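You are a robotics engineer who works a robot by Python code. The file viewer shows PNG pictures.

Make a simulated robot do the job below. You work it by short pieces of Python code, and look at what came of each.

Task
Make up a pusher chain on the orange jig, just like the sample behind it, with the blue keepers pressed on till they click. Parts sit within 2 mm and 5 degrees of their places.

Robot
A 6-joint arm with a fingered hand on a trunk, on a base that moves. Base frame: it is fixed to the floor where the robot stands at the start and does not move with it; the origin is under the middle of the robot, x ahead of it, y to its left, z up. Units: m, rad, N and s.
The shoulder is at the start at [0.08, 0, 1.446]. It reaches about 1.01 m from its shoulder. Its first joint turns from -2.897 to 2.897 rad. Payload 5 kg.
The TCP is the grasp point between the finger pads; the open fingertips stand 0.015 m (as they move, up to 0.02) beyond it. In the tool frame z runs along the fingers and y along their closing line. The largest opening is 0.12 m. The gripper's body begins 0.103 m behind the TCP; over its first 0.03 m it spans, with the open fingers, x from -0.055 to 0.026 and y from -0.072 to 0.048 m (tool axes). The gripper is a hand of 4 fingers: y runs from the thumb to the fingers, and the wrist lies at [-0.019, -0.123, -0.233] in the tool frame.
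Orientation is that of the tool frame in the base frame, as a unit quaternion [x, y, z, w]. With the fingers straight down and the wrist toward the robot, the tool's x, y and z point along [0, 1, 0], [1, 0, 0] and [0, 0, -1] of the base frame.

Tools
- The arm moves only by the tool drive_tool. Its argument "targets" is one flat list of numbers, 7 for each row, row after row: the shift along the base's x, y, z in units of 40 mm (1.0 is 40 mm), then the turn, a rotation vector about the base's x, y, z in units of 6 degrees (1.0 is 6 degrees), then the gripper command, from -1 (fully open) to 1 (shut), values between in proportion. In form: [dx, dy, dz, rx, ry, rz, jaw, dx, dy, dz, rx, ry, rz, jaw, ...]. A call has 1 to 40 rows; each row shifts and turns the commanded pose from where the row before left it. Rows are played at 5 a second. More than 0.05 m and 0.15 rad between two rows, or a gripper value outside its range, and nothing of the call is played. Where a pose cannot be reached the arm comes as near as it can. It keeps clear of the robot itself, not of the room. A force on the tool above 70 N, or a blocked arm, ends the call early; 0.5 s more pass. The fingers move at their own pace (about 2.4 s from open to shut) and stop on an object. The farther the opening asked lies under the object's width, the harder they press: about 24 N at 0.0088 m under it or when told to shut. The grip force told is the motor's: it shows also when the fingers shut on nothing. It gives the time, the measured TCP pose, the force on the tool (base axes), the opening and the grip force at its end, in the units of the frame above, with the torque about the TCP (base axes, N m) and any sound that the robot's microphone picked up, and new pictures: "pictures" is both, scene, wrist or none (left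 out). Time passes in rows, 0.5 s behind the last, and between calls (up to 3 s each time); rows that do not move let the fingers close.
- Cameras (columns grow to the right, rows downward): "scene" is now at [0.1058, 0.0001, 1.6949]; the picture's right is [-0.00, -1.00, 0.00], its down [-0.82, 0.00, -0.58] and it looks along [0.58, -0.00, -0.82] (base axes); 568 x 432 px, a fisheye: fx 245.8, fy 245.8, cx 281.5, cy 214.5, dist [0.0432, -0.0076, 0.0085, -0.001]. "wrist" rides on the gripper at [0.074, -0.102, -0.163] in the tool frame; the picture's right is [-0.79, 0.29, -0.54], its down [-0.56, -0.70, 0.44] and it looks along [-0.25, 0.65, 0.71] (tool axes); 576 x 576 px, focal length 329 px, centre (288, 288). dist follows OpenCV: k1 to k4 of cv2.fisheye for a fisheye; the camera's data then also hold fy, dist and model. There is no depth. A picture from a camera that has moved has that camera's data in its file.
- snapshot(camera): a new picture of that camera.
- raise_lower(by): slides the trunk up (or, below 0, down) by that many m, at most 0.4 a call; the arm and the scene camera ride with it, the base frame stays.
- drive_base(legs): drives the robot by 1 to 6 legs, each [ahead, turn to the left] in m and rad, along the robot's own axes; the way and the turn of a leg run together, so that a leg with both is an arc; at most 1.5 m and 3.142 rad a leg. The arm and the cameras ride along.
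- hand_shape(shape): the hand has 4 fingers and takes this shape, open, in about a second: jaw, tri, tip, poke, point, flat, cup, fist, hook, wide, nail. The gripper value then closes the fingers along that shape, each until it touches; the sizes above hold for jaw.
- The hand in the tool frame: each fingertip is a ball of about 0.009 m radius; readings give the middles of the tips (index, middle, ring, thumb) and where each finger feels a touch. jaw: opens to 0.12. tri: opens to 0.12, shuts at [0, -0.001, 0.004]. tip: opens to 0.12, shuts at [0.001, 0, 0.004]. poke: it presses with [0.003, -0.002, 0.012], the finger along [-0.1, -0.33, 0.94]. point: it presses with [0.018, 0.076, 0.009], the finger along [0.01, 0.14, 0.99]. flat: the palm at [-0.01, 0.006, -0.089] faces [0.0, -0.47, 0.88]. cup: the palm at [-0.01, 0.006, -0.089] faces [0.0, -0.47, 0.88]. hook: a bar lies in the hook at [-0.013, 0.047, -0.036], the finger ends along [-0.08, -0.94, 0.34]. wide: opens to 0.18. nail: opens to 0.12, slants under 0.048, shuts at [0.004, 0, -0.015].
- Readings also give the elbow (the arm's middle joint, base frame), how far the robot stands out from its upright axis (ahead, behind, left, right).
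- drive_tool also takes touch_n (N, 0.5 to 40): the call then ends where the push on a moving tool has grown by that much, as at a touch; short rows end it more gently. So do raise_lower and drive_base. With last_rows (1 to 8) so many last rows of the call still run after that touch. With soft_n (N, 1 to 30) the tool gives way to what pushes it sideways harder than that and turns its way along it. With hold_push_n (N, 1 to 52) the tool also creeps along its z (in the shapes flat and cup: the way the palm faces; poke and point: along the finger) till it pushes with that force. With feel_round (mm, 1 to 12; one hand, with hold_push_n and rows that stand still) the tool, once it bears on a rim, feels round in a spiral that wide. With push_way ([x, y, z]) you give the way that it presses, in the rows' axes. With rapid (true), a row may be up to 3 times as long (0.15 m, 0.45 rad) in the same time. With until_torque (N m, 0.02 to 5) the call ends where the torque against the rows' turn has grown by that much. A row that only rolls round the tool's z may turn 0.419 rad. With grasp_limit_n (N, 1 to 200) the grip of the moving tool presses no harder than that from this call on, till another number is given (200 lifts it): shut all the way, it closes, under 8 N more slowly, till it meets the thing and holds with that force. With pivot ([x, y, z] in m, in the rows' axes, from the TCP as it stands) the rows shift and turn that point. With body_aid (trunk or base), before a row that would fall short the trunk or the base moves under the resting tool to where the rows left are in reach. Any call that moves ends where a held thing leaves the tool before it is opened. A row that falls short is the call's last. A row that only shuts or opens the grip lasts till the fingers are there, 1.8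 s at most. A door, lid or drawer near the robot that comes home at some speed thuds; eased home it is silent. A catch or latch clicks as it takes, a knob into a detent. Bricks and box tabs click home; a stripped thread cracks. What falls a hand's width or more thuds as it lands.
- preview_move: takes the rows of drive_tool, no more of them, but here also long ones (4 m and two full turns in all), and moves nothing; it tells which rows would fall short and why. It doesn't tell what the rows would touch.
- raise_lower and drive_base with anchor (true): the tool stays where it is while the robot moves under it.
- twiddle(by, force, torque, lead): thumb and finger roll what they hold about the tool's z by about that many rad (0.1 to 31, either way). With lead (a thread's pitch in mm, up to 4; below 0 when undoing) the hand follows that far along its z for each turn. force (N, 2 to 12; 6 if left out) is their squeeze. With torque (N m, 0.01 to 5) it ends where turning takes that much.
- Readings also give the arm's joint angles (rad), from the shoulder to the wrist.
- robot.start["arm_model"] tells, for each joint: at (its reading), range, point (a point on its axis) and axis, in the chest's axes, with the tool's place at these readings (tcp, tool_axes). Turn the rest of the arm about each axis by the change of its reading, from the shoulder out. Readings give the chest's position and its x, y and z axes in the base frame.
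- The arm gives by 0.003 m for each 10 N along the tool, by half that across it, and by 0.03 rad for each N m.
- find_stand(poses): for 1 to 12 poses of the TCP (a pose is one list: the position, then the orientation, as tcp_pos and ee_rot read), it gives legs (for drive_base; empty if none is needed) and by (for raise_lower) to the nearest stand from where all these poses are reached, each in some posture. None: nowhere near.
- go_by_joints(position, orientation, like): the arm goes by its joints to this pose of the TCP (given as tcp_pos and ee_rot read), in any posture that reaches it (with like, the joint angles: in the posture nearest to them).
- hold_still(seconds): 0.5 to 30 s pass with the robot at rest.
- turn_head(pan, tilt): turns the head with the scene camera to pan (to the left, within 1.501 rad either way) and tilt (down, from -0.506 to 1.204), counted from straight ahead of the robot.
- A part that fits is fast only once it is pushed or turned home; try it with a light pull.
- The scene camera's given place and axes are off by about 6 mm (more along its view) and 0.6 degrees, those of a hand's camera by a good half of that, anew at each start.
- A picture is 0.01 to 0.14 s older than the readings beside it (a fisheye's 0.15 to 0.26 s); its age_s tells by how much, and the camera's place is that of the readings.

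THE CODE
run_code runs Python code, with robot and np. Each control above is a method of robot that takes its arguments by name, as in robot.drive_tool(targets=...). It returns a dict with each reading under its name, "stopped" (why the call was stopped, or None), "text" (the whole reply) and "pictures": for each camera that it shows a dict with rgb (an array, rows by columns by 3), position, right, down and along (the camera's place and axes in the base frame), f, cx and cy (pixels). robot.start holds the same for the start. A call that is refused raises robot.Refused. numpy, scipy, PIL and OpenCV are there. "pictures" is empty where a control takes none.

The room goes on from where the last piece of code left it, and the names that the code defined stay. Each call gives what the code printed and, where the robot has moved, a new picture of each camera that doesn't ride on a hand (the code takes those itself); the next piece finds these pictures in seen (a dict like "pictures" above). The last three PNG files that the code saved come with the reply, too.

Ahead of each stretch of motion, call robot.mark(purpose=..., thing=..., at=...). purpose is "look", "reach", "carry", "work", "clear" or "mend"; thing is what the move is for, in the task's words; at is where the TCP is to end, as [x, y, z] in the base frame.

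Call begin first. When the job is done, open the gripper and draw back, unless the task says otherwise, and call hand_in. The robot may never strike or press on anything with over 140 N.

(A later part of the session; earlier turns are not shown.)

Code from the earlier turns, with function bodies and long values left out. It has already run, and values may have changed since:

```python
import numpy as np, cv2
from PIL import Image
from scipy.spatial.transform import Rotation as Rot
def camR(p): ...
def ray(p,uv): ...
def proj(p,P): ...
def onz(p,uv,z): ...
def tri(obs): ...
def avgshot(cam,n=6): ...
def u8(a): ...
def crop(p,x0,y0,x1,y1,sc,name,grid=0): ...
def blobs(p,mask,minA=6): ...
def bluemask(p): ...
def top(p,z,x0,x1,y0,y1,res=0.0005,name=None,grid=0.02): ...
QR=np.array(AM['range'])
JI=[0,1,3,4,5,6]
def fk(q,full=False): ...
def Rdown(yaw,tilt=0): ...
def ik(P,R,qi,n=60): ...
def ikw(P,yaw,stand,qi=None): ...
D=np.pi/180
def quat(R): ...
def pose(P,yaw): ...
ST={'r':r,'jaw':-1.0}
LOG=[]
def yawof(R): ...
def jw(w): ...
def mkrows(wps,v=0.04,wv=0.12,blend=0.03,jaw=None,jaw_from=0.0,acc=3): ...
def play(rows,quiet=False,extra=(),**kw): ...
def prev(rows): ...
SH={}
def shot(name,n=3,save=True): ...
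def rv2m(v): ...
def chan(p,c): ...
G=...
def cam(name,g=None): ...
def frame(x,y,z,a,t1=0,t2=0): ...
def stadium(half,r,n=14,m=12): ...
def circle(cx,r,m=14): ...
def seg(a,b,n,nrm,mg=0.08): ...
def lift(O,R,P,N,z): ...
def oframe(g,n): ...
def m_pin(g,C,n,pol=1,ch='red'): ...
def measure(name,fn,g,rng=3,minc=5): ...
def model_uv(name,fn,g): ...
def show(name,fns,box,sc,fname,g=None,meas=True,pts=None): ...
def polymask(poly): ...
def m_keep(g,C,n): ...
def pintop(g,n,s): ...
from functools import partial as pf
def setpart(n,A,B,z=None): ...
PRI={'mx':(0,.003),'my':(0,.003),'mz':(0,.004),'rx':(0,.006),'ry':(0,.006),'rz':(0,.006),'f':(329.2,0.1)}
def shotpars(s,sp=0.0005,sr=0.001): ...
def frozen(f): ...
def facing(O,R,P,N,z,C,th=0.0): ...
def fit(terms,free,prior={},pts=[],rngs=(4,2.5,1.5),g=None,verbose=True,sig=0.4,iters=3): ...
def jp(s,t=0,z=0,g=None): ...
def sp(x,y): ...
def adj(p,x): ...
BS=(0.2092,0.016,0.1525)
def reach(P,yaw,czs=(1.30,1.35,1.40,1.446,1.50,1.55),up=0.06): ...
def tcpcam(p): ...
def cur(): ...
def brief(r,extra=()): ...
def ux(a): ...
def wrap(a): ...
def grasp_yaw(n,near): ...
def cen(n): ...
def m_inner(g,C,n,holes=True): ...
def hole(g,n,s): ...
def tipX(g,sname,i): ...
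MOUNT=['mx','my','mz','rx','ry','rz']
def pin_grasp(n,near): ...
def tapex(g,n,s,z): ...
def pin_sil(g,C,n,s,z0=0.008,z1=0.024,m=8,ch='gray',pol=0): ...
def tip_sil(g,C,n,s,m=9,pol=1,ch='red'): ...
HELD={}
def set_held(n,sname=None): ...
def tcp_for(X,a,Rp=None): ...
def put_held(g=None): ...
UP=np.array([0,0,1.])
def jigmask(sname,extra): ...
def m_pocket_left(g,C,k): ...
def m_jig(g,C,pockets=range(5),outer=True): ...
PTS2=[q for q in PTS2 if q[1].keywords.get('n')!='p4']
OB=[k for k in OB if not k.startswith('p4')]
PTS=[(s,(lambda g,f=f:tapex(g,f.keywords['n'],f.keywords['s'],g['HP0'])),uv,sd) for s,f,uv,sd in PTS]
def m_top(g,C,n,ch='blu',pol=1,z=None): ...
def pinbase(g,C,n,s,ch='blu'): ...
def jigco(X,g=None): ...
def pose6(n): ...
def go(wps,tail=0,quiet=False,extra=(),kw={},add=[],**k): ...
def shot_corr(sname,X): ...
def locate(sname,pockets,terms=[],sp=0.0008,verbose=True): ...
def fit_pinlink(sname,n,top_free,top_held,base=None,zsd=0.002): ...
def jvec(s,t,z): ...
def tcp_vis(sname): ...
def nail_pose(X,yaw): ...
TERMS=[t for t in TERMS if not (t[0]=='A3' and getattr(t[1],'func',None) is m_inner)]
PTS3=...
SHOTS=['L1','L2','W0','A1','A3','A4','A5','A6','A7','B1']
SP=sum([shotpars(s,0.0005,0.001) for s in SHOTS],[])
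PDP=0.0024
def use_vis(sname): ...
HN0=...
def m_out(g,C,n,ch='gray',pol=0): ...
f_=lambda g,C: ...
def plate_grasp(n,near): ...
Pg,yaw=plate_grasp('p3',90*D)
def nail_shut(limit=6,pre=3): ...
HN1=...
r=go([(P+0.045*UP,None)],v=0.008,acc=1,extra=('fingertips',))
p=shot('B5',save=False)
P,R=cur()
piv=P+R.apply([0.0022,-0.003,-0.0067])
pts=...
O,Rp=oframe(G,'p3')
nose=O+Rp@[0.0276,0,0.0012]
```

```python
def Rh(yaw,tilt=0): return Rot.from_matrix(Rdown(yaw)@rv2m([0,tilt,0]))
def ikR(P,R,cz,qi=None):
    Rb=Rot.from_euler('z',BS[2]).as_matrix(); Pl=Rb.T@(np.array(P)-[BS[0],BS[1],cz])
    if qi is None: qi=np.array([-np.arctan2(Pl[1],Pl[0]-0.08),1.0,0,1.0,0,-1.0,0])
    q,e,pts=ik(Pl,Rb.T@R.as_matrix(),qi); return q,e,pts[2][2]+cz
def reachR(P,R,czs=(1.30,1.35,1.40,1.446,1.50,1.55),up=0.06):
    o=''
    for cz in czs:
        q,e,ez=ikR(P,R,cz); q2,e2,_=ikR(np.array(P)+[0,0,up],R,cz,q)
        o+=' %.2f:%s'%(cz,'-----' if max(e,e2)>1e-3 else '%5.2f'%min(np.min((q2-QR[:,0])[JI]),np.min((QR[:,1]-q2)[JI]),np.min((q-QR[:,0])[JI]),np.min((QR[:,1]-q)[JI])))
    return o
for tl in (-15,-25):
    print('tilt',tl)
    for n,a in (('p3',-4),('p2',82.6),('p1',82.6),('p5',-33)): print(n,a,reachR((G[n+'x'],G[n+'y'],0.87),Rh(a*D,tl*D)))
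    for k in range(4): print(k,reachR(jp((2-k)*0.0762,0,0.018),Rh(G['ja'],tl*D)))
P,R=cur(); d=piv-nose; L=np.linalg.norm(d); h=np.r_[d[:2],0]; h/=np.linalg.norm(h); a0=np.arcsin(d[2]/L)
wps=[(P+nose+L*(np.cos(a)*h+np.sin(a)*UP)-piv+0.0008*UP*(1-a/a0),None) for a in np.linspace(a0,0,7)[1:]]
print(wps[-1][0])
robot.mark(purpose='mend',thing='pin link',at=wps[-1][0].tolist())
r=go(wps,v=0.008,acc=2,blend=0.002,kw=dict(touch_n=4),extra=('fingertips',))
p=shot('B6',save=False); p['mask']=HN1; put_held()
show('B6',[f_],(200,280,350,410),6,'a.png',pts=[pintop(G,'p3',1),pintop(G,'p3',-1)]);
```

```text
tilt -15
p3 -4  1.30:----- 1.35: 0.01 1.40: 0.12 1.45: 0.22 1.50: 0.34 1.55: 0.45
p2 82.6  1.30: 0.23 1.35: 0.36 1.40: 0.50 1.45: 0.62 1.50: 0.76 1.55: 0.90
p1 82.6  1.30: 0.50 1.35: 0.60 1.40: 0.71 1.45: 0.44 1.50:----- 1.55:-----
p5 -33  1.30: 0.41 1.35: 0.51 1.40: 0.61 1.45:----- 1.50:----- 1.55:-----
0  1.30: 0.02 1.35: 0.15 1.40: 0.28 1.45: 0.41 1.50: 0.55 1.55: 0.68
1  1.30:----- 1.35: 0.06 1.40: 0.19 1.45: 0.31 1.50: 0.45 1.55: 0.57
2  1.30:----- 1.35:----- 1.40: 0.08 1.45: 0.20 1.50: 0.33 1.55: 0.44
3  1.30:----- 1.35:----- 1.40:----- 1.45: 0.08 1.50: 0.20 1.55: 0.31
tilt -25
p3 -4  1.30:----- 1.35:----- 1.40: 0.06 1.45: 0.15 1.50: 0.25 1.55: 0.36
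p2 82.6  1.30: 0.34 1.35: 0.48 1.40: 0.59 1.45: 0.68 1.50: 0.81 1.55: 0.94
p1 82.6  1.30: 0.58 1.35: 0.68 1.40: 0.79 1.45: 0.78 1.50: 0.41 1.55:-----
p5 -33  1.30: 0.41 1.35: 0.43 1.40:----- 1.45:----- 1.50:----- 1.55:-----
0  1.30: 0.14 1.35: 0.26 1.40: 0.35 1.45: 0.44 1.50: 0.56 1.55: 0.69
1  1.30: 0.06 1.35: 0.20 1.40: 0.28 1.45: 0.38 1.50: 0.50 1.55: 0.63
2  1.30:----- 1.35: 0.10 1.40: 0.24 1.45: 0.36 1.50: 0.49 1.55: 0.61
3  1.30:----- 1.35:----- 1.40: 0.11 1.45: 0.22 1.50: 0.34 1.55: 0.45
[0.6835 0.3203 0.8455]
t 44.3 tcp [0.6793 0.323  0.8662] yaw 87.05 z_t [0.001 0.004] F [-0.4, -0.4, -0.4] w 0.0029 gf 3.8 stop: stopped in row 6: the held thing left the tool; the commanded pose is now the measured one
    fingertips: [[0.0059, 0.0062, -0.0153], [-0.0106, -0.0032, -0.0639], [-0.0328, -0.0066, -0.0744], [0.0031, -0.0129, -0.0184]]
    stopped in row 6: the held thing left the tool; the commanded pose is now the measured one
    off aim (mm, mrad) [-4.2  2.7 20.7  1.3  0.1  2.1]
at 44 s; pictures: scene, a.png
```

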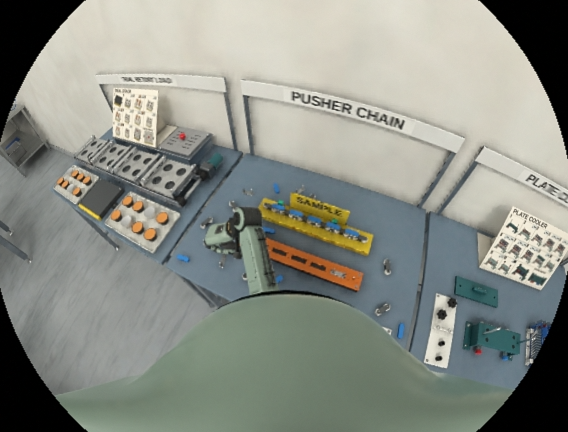

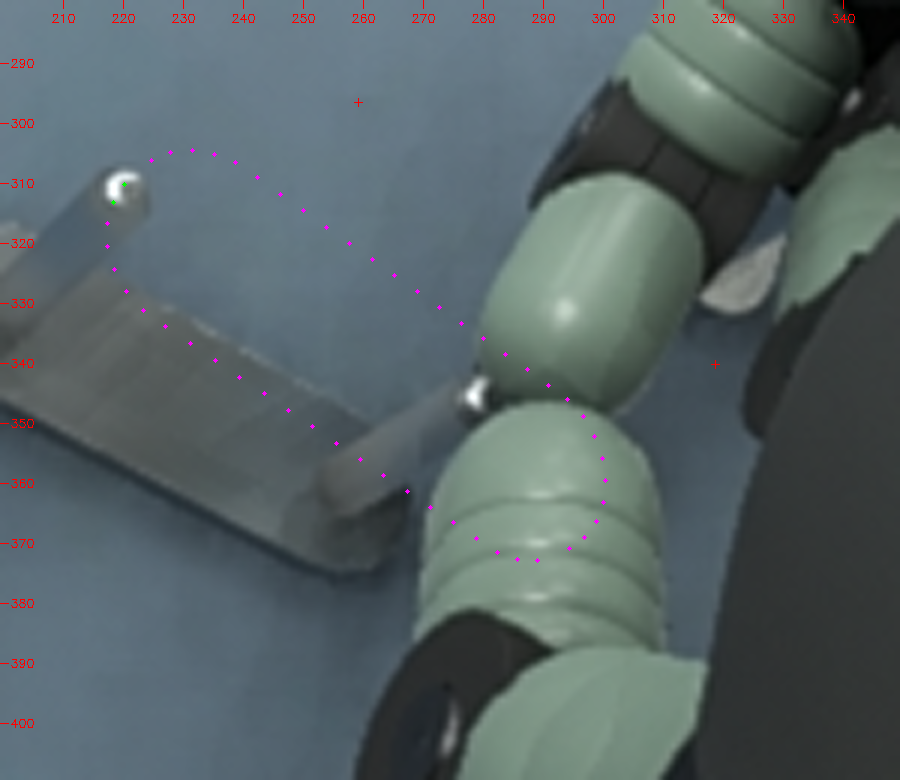

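```python
for k in 'zrp': G.pop('p3'+k,None)
c=cam('B6'); zt=G['zb']+G['HP']; setpart('p3',onz(c,(220,310.5),zt),onz(c,(279.5,345.5),zt))
fit([('B6',f_)],['p3x','p3y','p3a'],{},[('B6',pf(pintop,n='p3',s=-1),(220,310.5),.5),('B6',pf(pintop,n='p3',s=1),(279.5,345.5),.8)],rngs=(2,1.5))
TL=-20*D; TIPC=np.array([0.001,-0.0012,0.0045])
def len_grasp(n,near,tilt=TL,h=0.019):
    yaw=near+((G[n+'a']-near+np.pi/2)%np.pi-np.pi/2); G[n+'a']=yaw; R=Rh(yaw,tilt)
    return cen(n)+h*UP-R.apply(TIPC),R
Pg,Rg=len_grasp('p3',0); P,R=cur()
robot.mark(purpose='mend',thing='pin link',at=Pg.tolist())
go([(P+[0.004,0,0.045],None)],v=0.025,acc=2,quiet=True)
ST['r']=robot.hand_shape(shape='tip'); ST['jaw']=-1.0
wps=[(Pg+0.03*UP,Rg)]; prev(mkrows(wps,jaw=jw(0.056)))
r=go(wps,jaw=jw(0.056),extra=('fingertips','joint a'))
p=shot('B7')
show('B7',[f_],(200,280,350,450),6,'a.png',pts=[pintop(G,'p3',1),pintop(G,'p3',-1),tipX(G,'B7',0),tipX(G,'B7',3)]);
```

```text
B6 n35 0.36
p3x 648.23+-0.18, p3y 318.71+-0.09, p3a -0.29+-0.40 deg
    off aim (mm, mrad) [ -4.1  -1.  -29.5   0.4   1.7  -1.6]
every row is in reach
fingertips at the last pose, as now bent (base frame): [[0.716, 0.317, 0.9], [0.646, 0.327, 0.959], [0.641, 0.31, 0.976], [0.581, 0.318, 0.901]]
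t 49.6 tcp [0.6496 0.3188 0.9039] yaw -0.26 z_t [ 0.004 -0.346] F [-0.4, -0.2, -1.0] w 0.056 gf 0.2 stop: None
    fingertips: [[-0.0001, 0.037, 0.005], [-0.0118, -0.0037, -0.0557], [-0.033, -0.0087, -0.0653], [0.0, -0.0387, 0.003]]
    joint angles: [-0.824, 0.136, 0.0, 1.785, -0.726, -1.726, 0.674]
    off aim (mm, mrad) [ 0.2 -0.5 -0.2 -4.1 -5.4  1.3]
at 50 s; pictures: scene, w.png, a.png
```

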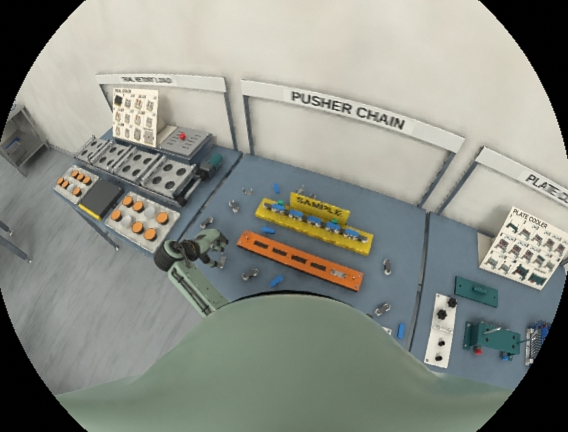

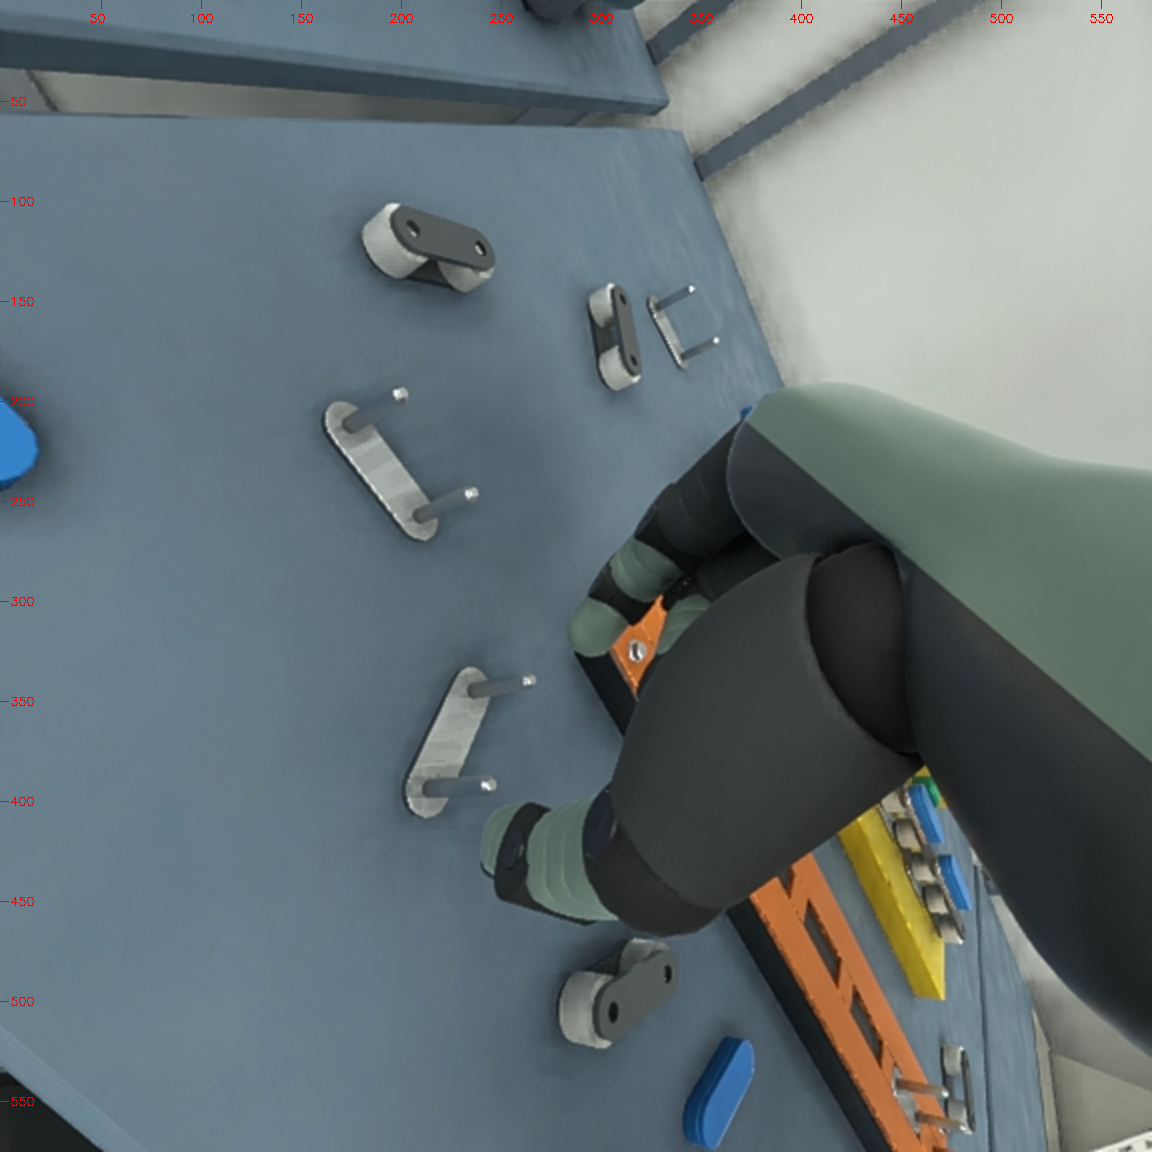

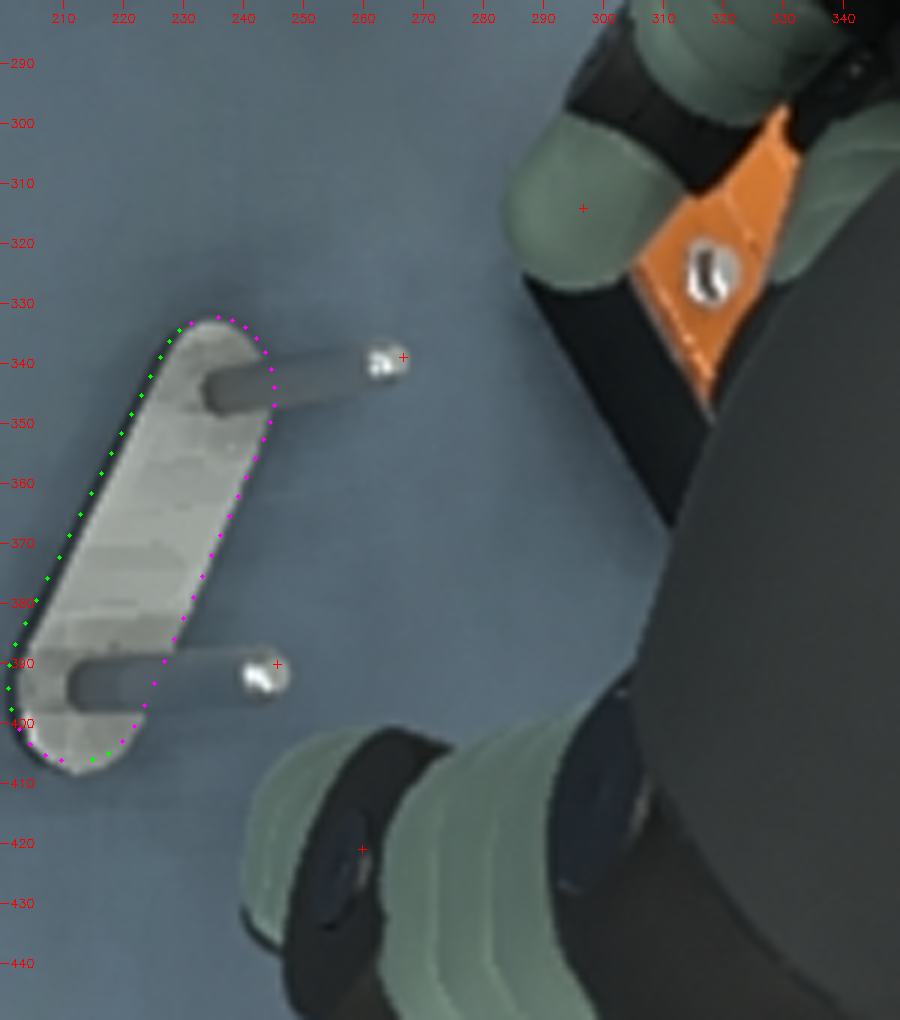

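```python
print(LOG[-2]['stopped'],LOG[-2]['tcp_pos'])
HW=polymask([(576,230),(500,218),(410,186),(375,194),(320,250),(296,288),(280,310),(286,330),(305,330),(330,335),(304,392),(262,397),(238,412),(237,438),(250,452),(300,466),(330,472),(360,462),(462,388),(510,478),(576,532)])
SH['B7']['mask']=HW
G['p3Bx'],G['p3By'],G['p3Ba']=G['p3x'],G['p3y'],G['p3a']
# earlier views of p3 (before it was moved) keep their own name
G.update(p3Ax=0.63172,p3Ay=0.32655,p3Aa=1.93*D)
def ren(f):
    if isinstance(f,pf) and f.keywords.get('n')=='p3': return pf(f.func,**dict(f.keywords,n='p3A'))
    return f
TERMS=[(s,ren(f)) for s,f in TERMS]; PTS3=[(s,ren(f),u,d) for s,f,u,d in PTS3]; PTS=PTS[:6]
OB=[k for k in OB if not k.startswith('p3')]+['p3Ax','p3Ay','p3Aa','p3Bx','p3By','p3Ba','i3x','i3y','i3a']
c=cam('B7'); zi=G['zb']+G['HI']; setpart('i3',onz(c,(306.3,506),zi),onz(c,(333.7,486.5),zi))
TERMS+=[('B7',pf(m_top,n='p3B',ch='gray')),('B7',pf(m_top,n='p2',ch='gray')),('B7',pf(m_top,n='p1',ch='gray')),('B7',pf(m_inner,n='i2')),('B7',pf(m_inner,n='i1',holes=False)),('B7',pf(m_inner,n='i3')),('B7',pf(m_keep,n='k4')),('B7',pf(m_jig,pockets=[2,3]))]
PTS3+=[('B7',pf(pintop,n='p3B',s=1),(265.3,339.6),.5),('B7',pf(pintop,n='p3B',s=-1),(245,391.6),.5),('B7',pf(tipX,sname='B7',i=0),(296.2,315),.8)]
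SP+=shotpars('B7',0.0005,0.001)
fit(TERMS,OB+MOUNT+['zb','jx','jy','ja','jz','HP','HP0','HI','HK','WK','W']+SP,PRI,PTS+PTS2+PTS3,rngs=(3,2,1.5))
show('B7',[t[1] for t in TERMS if t[0]=='B7'],(150,90,490,576),2.5,'a.png',pts=[pintop(G,'p2',1),pintop(G,'p2',-1)]);
```

```text
stopped in row 3: the held thing left the tool; the commanded pose is now the measured one [0.6795, 0.3218, 0.8812]
L1 n162 0.18 | L2 n98 0.22 | W0 n213 0.36 | L1 n51 0.20 | W0 n47 0.22 | L1 n50 0.16 | L1 n37 0.30 | L1 n76 0.19 | L1 n75 0.20 | W0 n53 0.44 | L2 n41 0.26 | L2 n50 0.21 | W0 n52 0.18 | W0 n52 0.55 | A1 n87 0.27 | A3 n97 0.20 | B1 n51 0.32 | B1 n14 0.60 | A7 n135 0.15 | A6 n134 0.29 | A5 n112 0.32 | A4 n113 0.23 | B1 n17 0.26 | B7 n48 0.24 | B7 n48 0.38 | B7 n46 0.44 | B7 n62 0.19 | B7 n42 0.23 | B7 n65 0.31 | B7 n49 0.14 | B7 n142 0.24
pts [('A1', [-1.0, 0.5]), ('L1', [-0.6, -0.9])]
p1x 987.33+-0.77, p1y 297.28+-0.55, p1a -97.32+-0.96 deg, p2x 706.55+-0.45, p2y 392.15+-0.35, p2a -97.45+-0.30 deg, i1x 898.51+-0.60, i1y 338.92+-0.42, i1a -140.39+-0.50 deg, i2x 800.94+-0.53, i2y 433.17+-0.38, i2a -33.51+-0.27 deg, i4x 701.16+-0.39, i4y -303.87+-0.56, i4a -176.31+-0.18 deg, k1x 1027.76+-0.84, k1y 174.80+-0.58, k1a -156.34+-0.59 deg, k3x 628.64+-0.50, k3y 481.99+-0.51, k3a -98.02+-0.49 deg, k4x 600.63+-0.41, k4y 105.17+-0.54, k4a -41.00+-0.63 deg, p3Ax 632.16+-0.41, p3Ay 326.65+-0.30, p3Aa 1.71+-0.40 deg, p3Bx 647.26+-0.42, p3By 319.24+-0.37, p3Ba 0.71+-0.41 deg, i3x 609.70+-0.38, i3y 202.13+-0.46, i3a -53.37+-0.40 deg, mx 1.01+-0.29, my -0.50+-0.30, mz 4.73+-0.53, rx -1.76+-0.88, ry 0.79+-0.87, rz 0.68+-0.75, zb 850.45+-0.55, jx 689.00+-0.31, jy 37.64+-0.30, ja 75.08+-0.05 deg, jz 873.03+-0.52, HP 31.01+-0.27, HP0 29.03+-0.74, HI 18.20+-0.14, HK 9.16+-0.27, WK 16.80+-0.20, W 17.32+-0.08, L1_0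 0.04+-0.34, L1_1 0.30+-0.30, L1_2 0.32+-0.31, L1_3 -0.11+-0.74, L1_4 0.13+-0.85, L1_5 -0.87+-0.63, L2_0 -0.58+-0.29, L2_1 0.31+-0.30, L2_2 0.25+-0.36, L2_3 0.04+-0.81, L2_4 0.49+-0.88, L2_5 0.01+-0.70, W0_0 -0.05+-0.42, W0_1 -0.18+-0.39, W0_2 -0.01+-0.43, W0_3 -0.60+-0.65, W0_4 0.17+-0.79, W0_5 0.17+-0.58, A1_0 0.05+-0.39, A1_1 0.14+-0.45, A1_2 0.08+-0.38, A1_3 -0.02+-0.98, A1_4 -0.13+-0.96, A1_5 0.04+-1.00, A3_0 0.12+-0.27, A3_1 -0.62+-0.27, A3_2 -0.40+-0.30, A3_3 -0.48+-0.89, A3_4 0.09+-0.92, A3_5 0.05+-0.80, A4_0 -0.14+-0.27, A4_1 -0.14+-0.27, A4_2 -0.80+-0.29, A4_3 -0.04+-0.87, A4_4 0.49+-0.90, A4_5 -0.10+-0.76, A5_0 0.32+-0.27, A5_1 -0.06+-0.27, A5_2 0.76+-0.30, A5_3 -0.26+-0.87, A5_4 -0.57+-0.91, A5_5 0.20+-0.77, A6_0 -0.26+-0.27, A6_1 0.12+-0.26, A6_2 0.16+-0.28, A6_3 -0.21+-0.85, A6_4 0.32+-0.90, A6_5 0.26+-0.74, A7_0 -0.08+-0.28, A7_1 -0.30+-0.29, A7_2 -0.44+-0.31, A7_3 0.01+-0.86, A7_4 0.07+-0.89, A7_5 -0.24+-0.73, B1_0 0.81+-0.39, B1_1 0.33+-0.44, B1_2 0.24+-0.35, B1_3 -0.43+-0.91, B1_4 -1.29+-0.94, B1_5 0.42+-0.87, B7_0 -0.22+-0.33, B7_1 0.10+-0.31, B7_2 -0.15+-0.29, B7_3 2.19+-0.66, B7_4 -1.23+-0.71, B7_5 -0.39+-0.70
at 50 s; pictures: a.png
```

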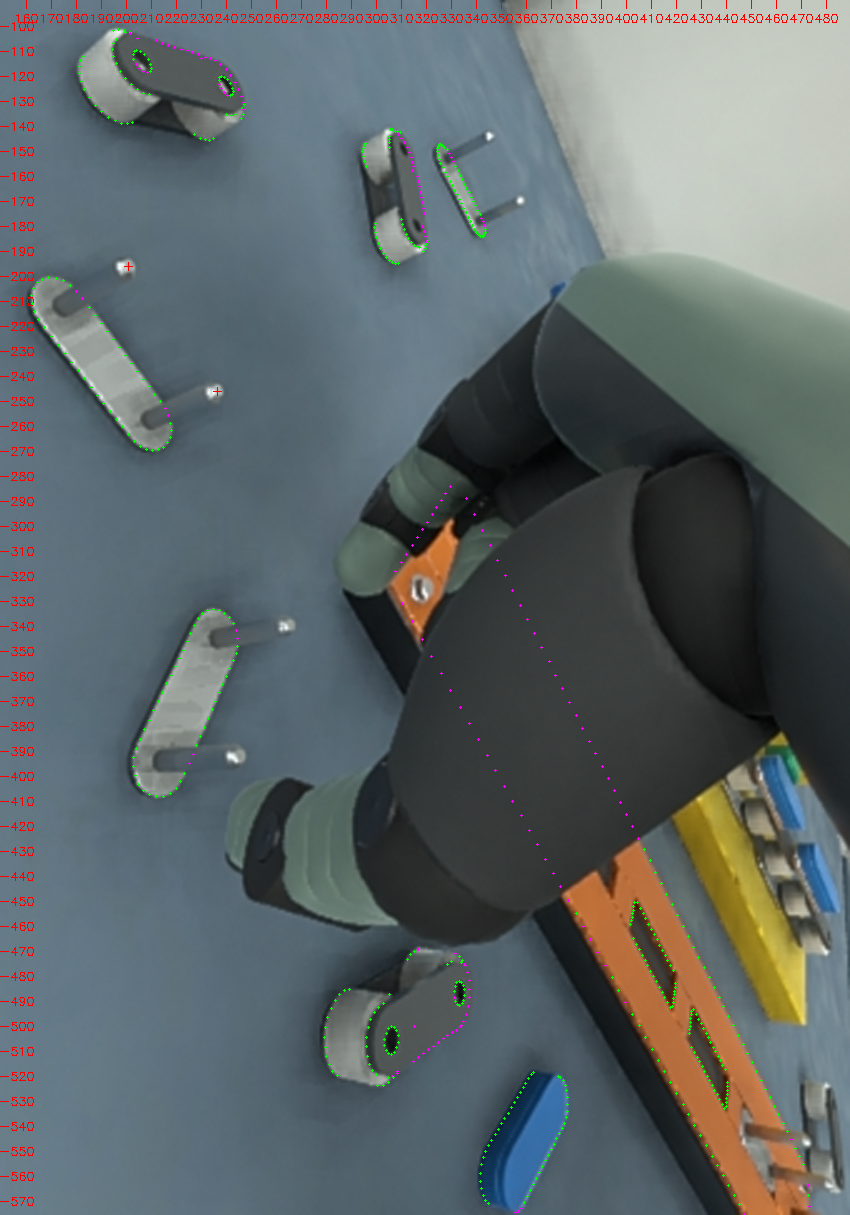

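```python
G['p3x'],G['p3y'],G['p3a']=G['p3Bx'],G['p3By'],G['p3Ba']
TIPC=np.array([0.0003,-0.0005,0.004])
use_vis('B7')
Pg,Rg=len_grasp('p3',0)
r=go([(Pg,Rg)],v=0.012,acc=2,jaw=jw(0.052),extra=('fingertips',))
HW2=polymask([(576,230),(500,218),(410,186),(375,194),(320,250),(296,288),(279,312),(284,334),(305,334),(330,335),(304,387),(262,392),(240,408),(238,434),(250,450),(300,466),(330,472),(360,462),(462,388),(510,478),(576,532)])
def relocate(sname,terms,pts=[],sp=0.0008,verbose=True,rngs=(3,1.5)):
    fit([(sname,f) for f in terms],shotpars(sname,sp,0.0015),PRI,pts,rngs=rngs,verbose=verbose); use_vis(sname)
p=shot('B8',save=False); p['mask']=HW2
relocate('B8',[pf(m_top,n='p3',ch='gray'),pf(m_top,n='p2',ch='gray'),pf(m_inner,n='i3'),pf(m_inner,n='i2'),pf(m_keep,n='k4')])
P,R=cur(); print('pins in tool',R.inv().apply(tapex(G,'p3',1,0.019)-P),R.inv().apply(tapex(G,'p3',-1,0.019)-P))
show('B8',[pf(m_top,n='p3',ch='gray')],(200,290,350,450),6,'a.png',pts=[pintop(G,'p3',1),pintop(G,'p3',-1),tipX(G,'B8',0),tipX(G,'B8',3)]);
```

```text
t 50.9 tcp [0.6469 0.3204 0.8749] yaw 0.76 z_t [-0.003 -0.342] F [0.0, -0.5, -0.1] w 0.0521 gf 0.1 stop: None
    fingertips: [[-0.0003, 0.0344, 0.0052], [-0.0118, -0.0037, -0.0557], [-0.0335, -0.0081, -0.0656], [-0.0003, -0.0356, 0.0032]]
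    off aim (mm, mrad) [-0.8  0.1  1.6  0.1  7.4 -0.5]
B8 n39 0.28 | B8 n48 0.38 | B8 n66 0.27 | B8 n70 0.40 | B8 n41 0.30
B8_0 0.26+-0.22, B8_1 -0.36+-0.17, B8_2 -0.77+-0.23, B8_3 -0.99+-0.68, B8_4 0.42+-1.03, B8_5 0.84+-0.65
pins in tool [0.0008 0.0191 0.0046] [ 0.001  -0.019   0.0049]
at 51 s; pictures: scene, a.png
```

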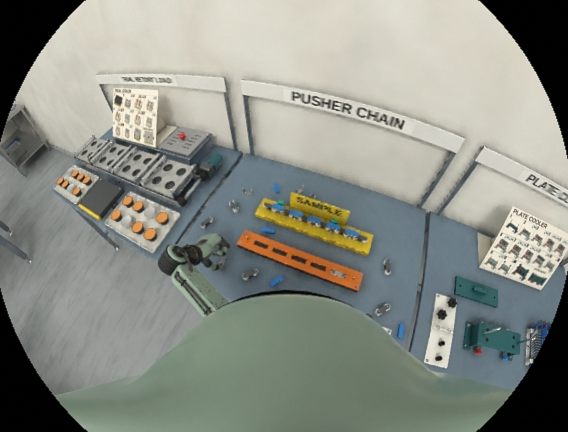

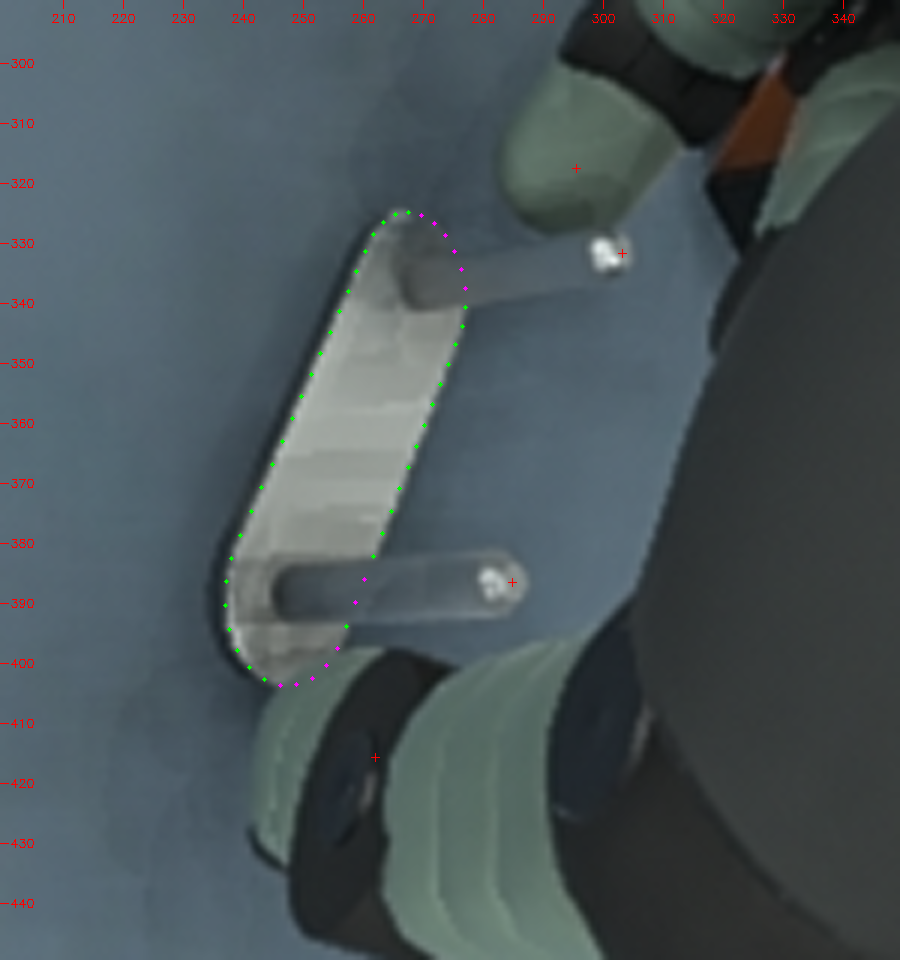

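```python
P,R=cur(); d=R.apply([0.0008,0,0]); d[2]=0
r=play([list(d/0.04)+[0,0,0,ST['jaw']],[0]*6+[1.0]],grasp_limit_n=6,extra=('fingertips',))
p=shot('B9',save=False); p['mask']=HW2
relocate('B9',[pf(m_top,n='p2',ch='gray'),pf(m_inner,n='i3'),pf(m_inner,n='i2'),pf(m_keep,n='k4')])
G['p3z']=G['zb']; G['p3r']=G['p3p']=0
def f_len(n,ch='gray'): return lambda g,C:m_top(g,C,n,ch=ch)+pin_sil(g,C,n,1,0.012,0.027)+pin_sil(g,C,n,-1,0.012,0.027)
fit([('B9',f_len('p3'))],pose6('p3'),{'p3z':(G['zb'],0.0003),'p3p':(0,0.01),'p3r':(0,0.05)},rngs=(3,2,1.5))
set_held('p3'); print(HELD['t'])
show('B9',[f_len('p3')],(200,290,350,450),6,'a.png',pts=[pintop(G,'p3',1),pintop(G,'p3',-1),tipX(G,'B9',0),tipX(G,'B9',3)]);
```

```text
t 52.1 tcp [0.6478 0.3212 0.874 ] yaw 0.80 z_t [-0.004 -0.343] F [-0.1, -0.2, 0.3] w 0.0419 gf 5.7 stop: None
    fingertips: [[-0.0002, 0.0275, 0.0047], [-0.0109, -0.0036, -0.0595], [-0.0328, -0.0076, -0.068], [-0.0004, -0.0307, 0.0026]]
    touch: [[-0.0013, 0.0215, 0.0051], -, -, [-0.0027, -0.023, 0.0039]]
B9 n48 0.43 | B9 n63 0.22 | B9 n70 0.46 | B9 n40 0.20
B9_0 -0.54+-0.24, B9_1 0.26+-0.22, B9_2 -0.01+-0.24, B9_3 0.43+-0.73, B9_4 -0.56+-1.05, B9_5 -0.05+-0.74
B9 n45 0.13
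p3x 646.53+-0.28, p3y 318.35+-0.28, p3z 850.49+-0.29, p3a 1.66+-0.55 deg, p3r -1.65+-0.95 deg, p3p -0.18+-0.44 deg
[ 0.0051 -0.0007  0.0231]
at 52 s; pictures: scene, a.png
```

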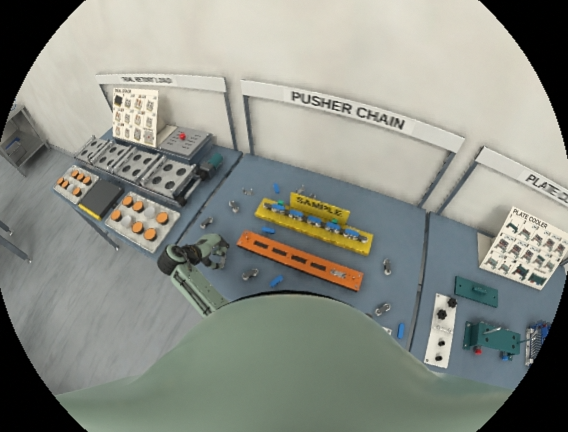

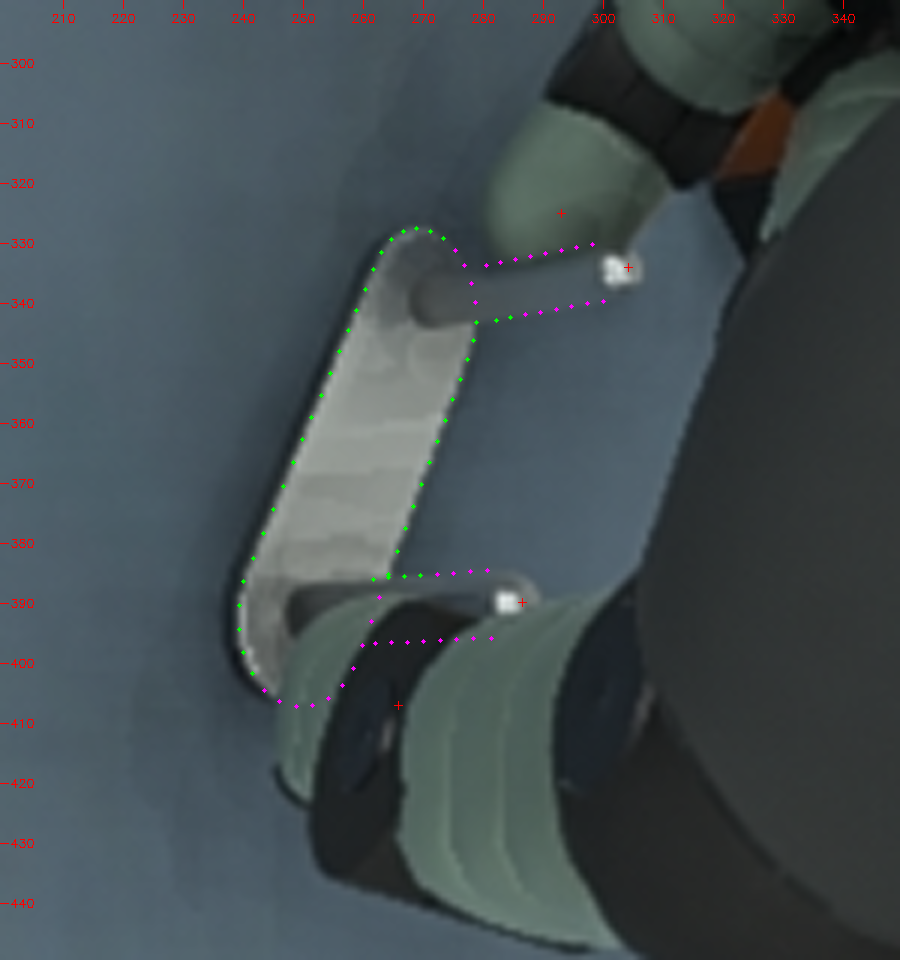

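```python
P,R=cur()
robot.mark(purpose='carry',thing='pin link',at=tcp_for(jp(-0.0762,0,-PDP),G['ja'])[0].tolist())
r=go([(P+0.008*UP,None)],v=0.002,acc=1,tail=2,extra=('fingertips',))
p=shot('B10',save=False); p['mask']=HW2
relocate('B10',[pf(m_top,n='p2',ch='gray'),pf(m_inner,n='i3'),pf(m_inner,n='i2'),pf(m_keep,n='k4')])
put_held()
a=show('B10',[f_len('p3')],(220,310,320,420),6,None); b=crop(SH['B9'],220,310,320,420,6,None,10); Image.fromarray(np.hstack([b,a])).save('a.png')
fit([('B10',f_len('p3'))],pose6('p3'),{'p3z':(G['p3z'],0.0005),'p3p':(0,0.02),'p3r':(0,0.1)},rngs=(3,2,1.5))
set_held('p3'); print(HELD['t'])
```

```text
t 53.4 tcp [0.6479 0.3215 0.8815] yaw 0.71 z_t [-0.002 -0.342] F [0.7, -0.8, -0.4] w 0.039 gf 6.1 stop: None
    mean force: [-0.41, -0.03, -0.46]
    fingertips: [[0.0, 0.0283, 0.0052], [-0.0108, -0.0031, -0.0698], [-0.0329, -0.0065, -0.077], [0.0003, -0.0305, 0.0034]]
    touch: [[-0.0006, 0.0222, 0.0049], -, -, [-0.0016, -0.0228, 0.004]]
    off aim (mm, mrad) [ 0.5  0.  -0.5  0.7 -2.3 -1. ]
B10 n48 0.35 | B10 n64 0.29 | B10 n66 0.31 | B10 n42 0.21
B10_0 -0.66+-0.25, B10_1 -0.01+-0.23, B10_2 -0.17+-0.25, B10_3 -0.79+-0.74, B10_4 0.74+-1.06, B10_5 0.90+-0.73
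B10 n39 0.11
p3x 646.26+-0.45, p3y 318.25+-0.44, p3z 857.83+-0.49, p3a 1.94+-0.70 deg, p3r -1.65+-1.02 deg, p3p 0.00+-0.70 deg
[ 0.005  -0.0008  0.0232]
at 53 s; pictures: scene, a.png
```

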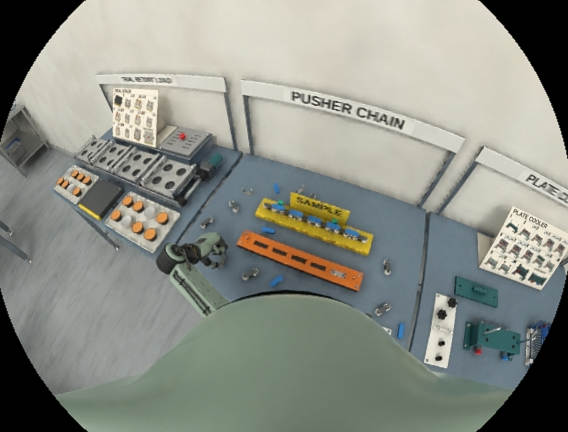

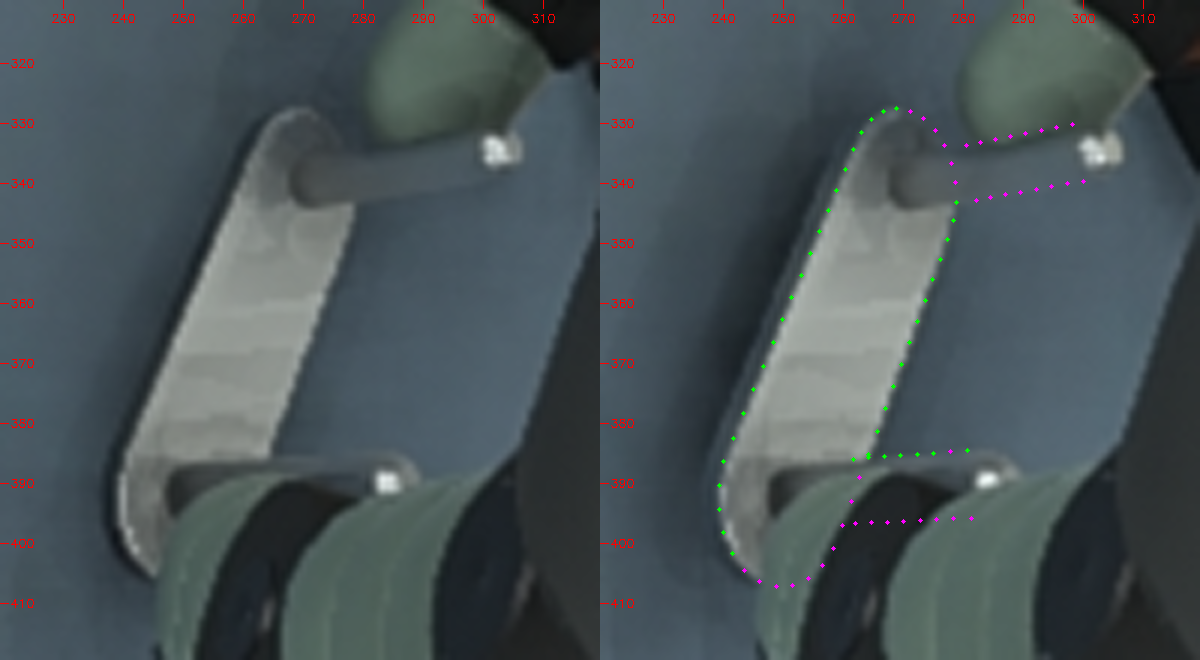

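```python
def to_pocket(k,h=0.004,lift=0.92):
    Pt,Rt=tcp_for(jp((2-k)*0.0762,0,h),G['ja']); P,R=cur(); dz=lift-G['jz']-h
    wps=[(np.r_[P[:2],Pt[2]+dz],R),(Pt+dz*UP,Rt),(Pt,Rt)]
    return wps
wps=to_pocket(3); prev(mkrows(wps,v=0.035,blend=0.035))
r=go(wps,v=0.035,blend=0.035,extra=('fingertips','joint a'))
HW3=polymask([(576,230),(500,218),(410,186),(375,194),(320,250),(294,292),(277,318),(283,335),(305,334),(330,335),(304,384),(262,386),(245,400),(243,424),(252,442),(300,460),(330,470),(360,462),(462,388),(510,478),(576,532)])
p=shot('B11'); p['mask']=HW3
relocate('B11',[pf(m_jig,pockets=[0,1,2])]); put_held()
show('B11',[f_len('p3'),m_jig],(200,290,350,450),6,'a.png',pts=[pintop(G,'p3',1),pintop(G,'p3',-1)]);
```

```text
every row is in reach
fingertips at the last pose, as now bent (base frame): [[0.677, -0.008, 0.896], [0.656, -0.034, 0.971], [0.673, -0.042, 0.984], [0.66, -0.064, 0.898]]
t 57.2 tcp [ 0.6665 -0.0366  0.9011] yaw 73.74 z_t [ 0.304 -0.095] F [0.2, 0.1, -0.7] w 0.04 gf 3.0 stop: None
    fingertips: [[0.0, 0.0283, 0.0052], [-0.0104, -0.0036, -0.0682], [-0.0329, -0.0065, -0.077], [-0.0003, -0.0306, 0.0024]]
    touch: [[-0.001, 0.0223, 0.0052], -, -, [-0.002, -0.0226, 0.0038]]
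    joint angles: [0.667, -0.08, 0.0, 2.035, 0.707, -1.752, -1.703]
    off aim (mm, mrad) [-0.8 -2.3  0.5  0.9 -3.1 -3. ]
B11 n216 0.38
B11_0 1.34+-0.32, B11_1 1.05+-0.39, B11_2 -0.64+-0.43, B11_3 0.48+-0.85, B11_4 0.56+-1.34, B11_5 1.13+-0.72
at 57 s; pictures: scene, w.png, a.png
```

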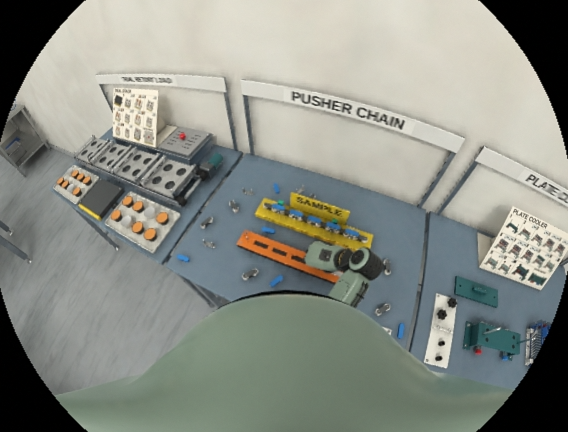

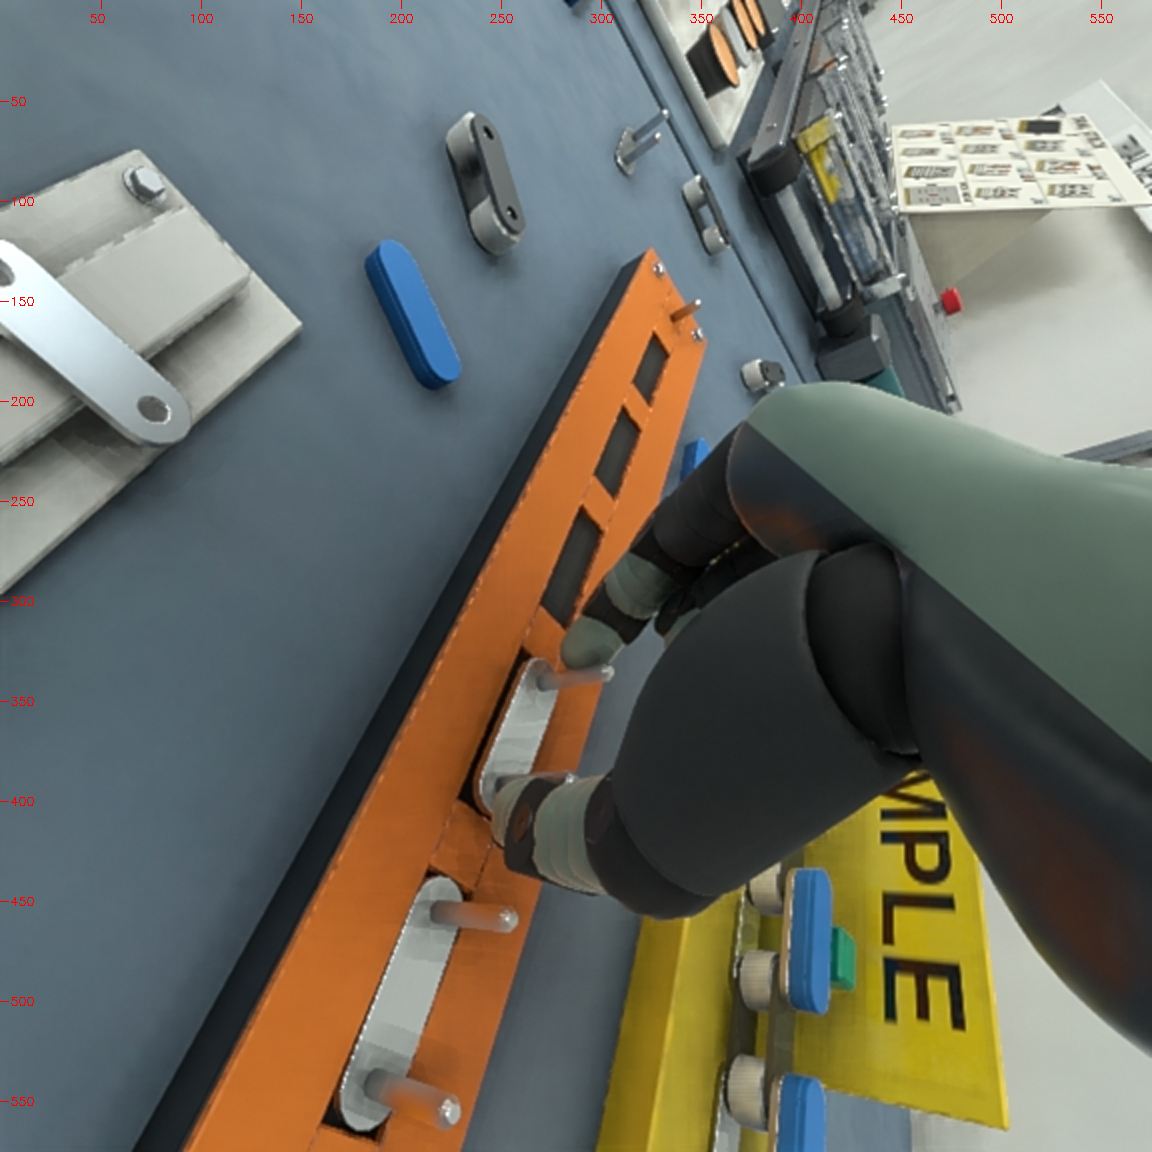

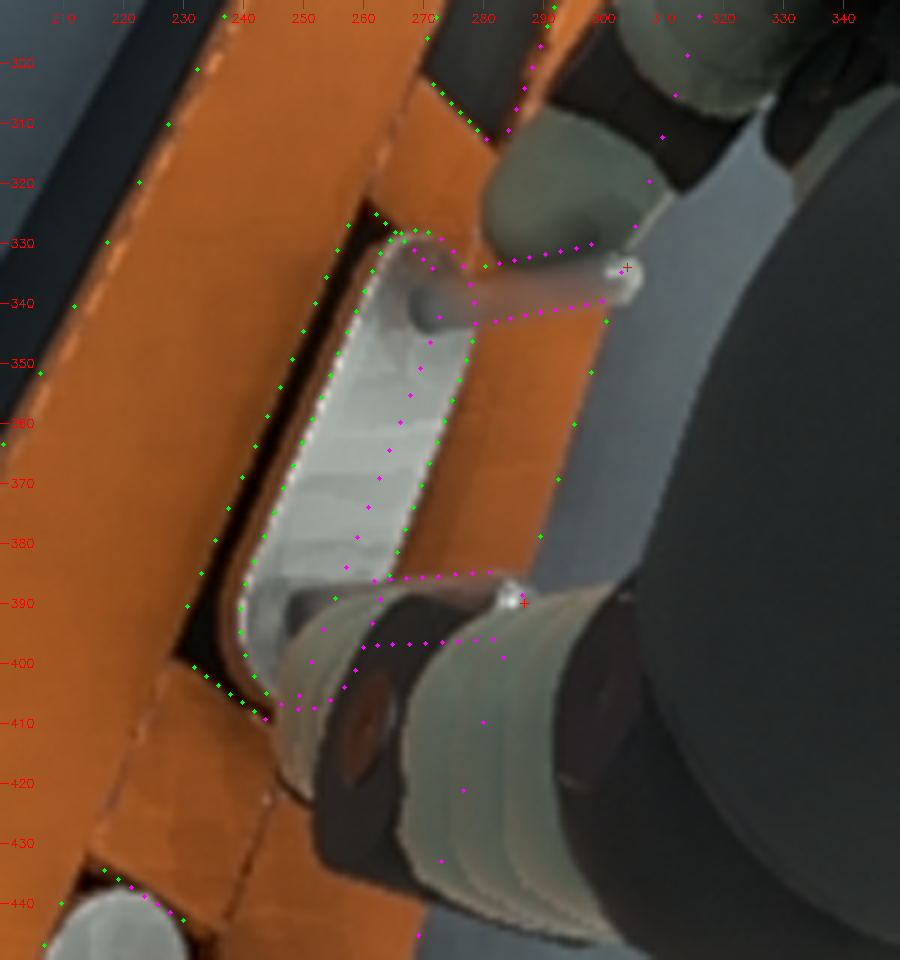

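```python
def m_pk(g,C,k,sides='nlr',ch='red'):
    O,R=frame(g['jx'],g['jy'],g['jz'],g['ja']); c=(2-k)*2*g['pitch']; a,b=g['PL']/2,g['PW']/2; out=[]
    S={'n':seg((c-a,b),(c+a,b),14,(0,-1)),'f':seg((c-a,-b),(c+a,-b),14,(0,1)),'r':seg((c-a,0),(c-a,b),5,(1,0),.2),'l':seg((c+a,0.5*b),(c+a,b),3,(-1,0),.2)}
    for s in sides:
        P,N=S[s]; f=facing(O,R,P,N,0,C); out.append(lift(O,R,P,N,-g['PD']*f)+(ch,1))
    return out
G['p4z']=G['jz']-PDP; G['p4x'],G['p4y']=jp(-0.1524)[:2]; G['p4a']=G['ja']
TERMS+=[('B11',pf(m_jig,pockets=[0,1,2])),('B11',pf(m_pk,k=3,sides='nr')),('B11',pf(m_top,n='p4')),('A7',pf(m_top,n='p4')),('B11',pf(m_keep,n='k4')),('B11',pf(m_inner,n='i3',holes=False))]
PTS3+=[('A7',pf(pintop,n='p4',s=1),(221.8,361.7),.6),('B11',pf(pintop,n='p4',s=1),(255.5,459.7),.8),('B11',pf(pintop,n='p4',s=-1),(226,556),.8)]
SHOTS+=['B7','B11']; SP=sum([shotpars(s,0.0005,0.0015) for s in SHOTS],[]); OB+=['p4x','p4y','p4z','p4a']
fit(TERMS,OB+MOUNT+['zb','jx','jy','ja','jz','HP','HP0','HI','HK','WK','W','PD','PW','PL','JW','JL']+SP,PRI,PTS+PTS2+PTS3,rngs=(3,2,1.5),verbose=False)
print({k:round(float(G[k]*1e3),2) for k in MOUNT+['zb','jx','jy','jz','HP','HI','HK','WK','W','PD','PW','PL','JW']+['B11_%d'%i for i in range(6)]}); print('p4',jigco(cen('p4'))*1e3,(G['p4a']-G['ja'])/D)
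use_vis('B11'); put_held(); print('p3 by hand',jigco(cen('p3'))*1e3)
fit([('B11',f_len('p3','blu'))],pose6('p3'),{'p3z':(G['p3z'],0.0004),'p3p':(G['p3p'],0.02),'p3r':(G['p3r'],0.03)},rngs=(2,1.5))
print('p3',jigco(cen('p3'))*1e3,(G['p3a']-G['ja'])/D)
show('B11',[f_len('p3','blu'),pf(m_jig,pockets=[0,1,2]),pf(m_pk,k=3,sides='nr'),pf(m_top,n='p4')],(150,240,330,576),4,'a.png',pts=[pintop(G,'p4',1),pintop(G,'p4',-1)]);
```

```text
{'mx': 1.0, 'my': -0.23, 'mz': 5.32, 'rx': -1.16, 'ry': 1.13, 'rz': 0.98, 'zb': 850.3, 'jx': 689.23, 'jy': 37.22, 'jz': 872.46, 'HP': 30.8, 'HI': 18.14, 'HK': 9.21, 'WK': 16.77, 'W': 17.34, 'PD': 0.79, 'PW': 18.1, 'PL': 56.45, 'JW': 70.64, 'B11_0': 0.64, 'B11_1': 0.58, 'B11_2': -0.52, 'B11_3': -0.5, 'B11_4': 0.51, 'B11_5': 0.42}
p4 [-152.2123    0.1559   -1.2297] 1.5301387982831245
p3 by hand [-77.5335   0.0323   4.4408]
B11 n43 0.11
p3x 669.44+-0.40, p3y -37.61+-0.27, p3z 876.90+-0.39, p3a 74.39+-0.69 deg, p3r -0.44+-0.90 deg, p3p -0.22+-0.56 deg
p3 [-77.4044  -0.142    4.4449] -0.6912286243216033
at 57 s; pictures: a.png
```

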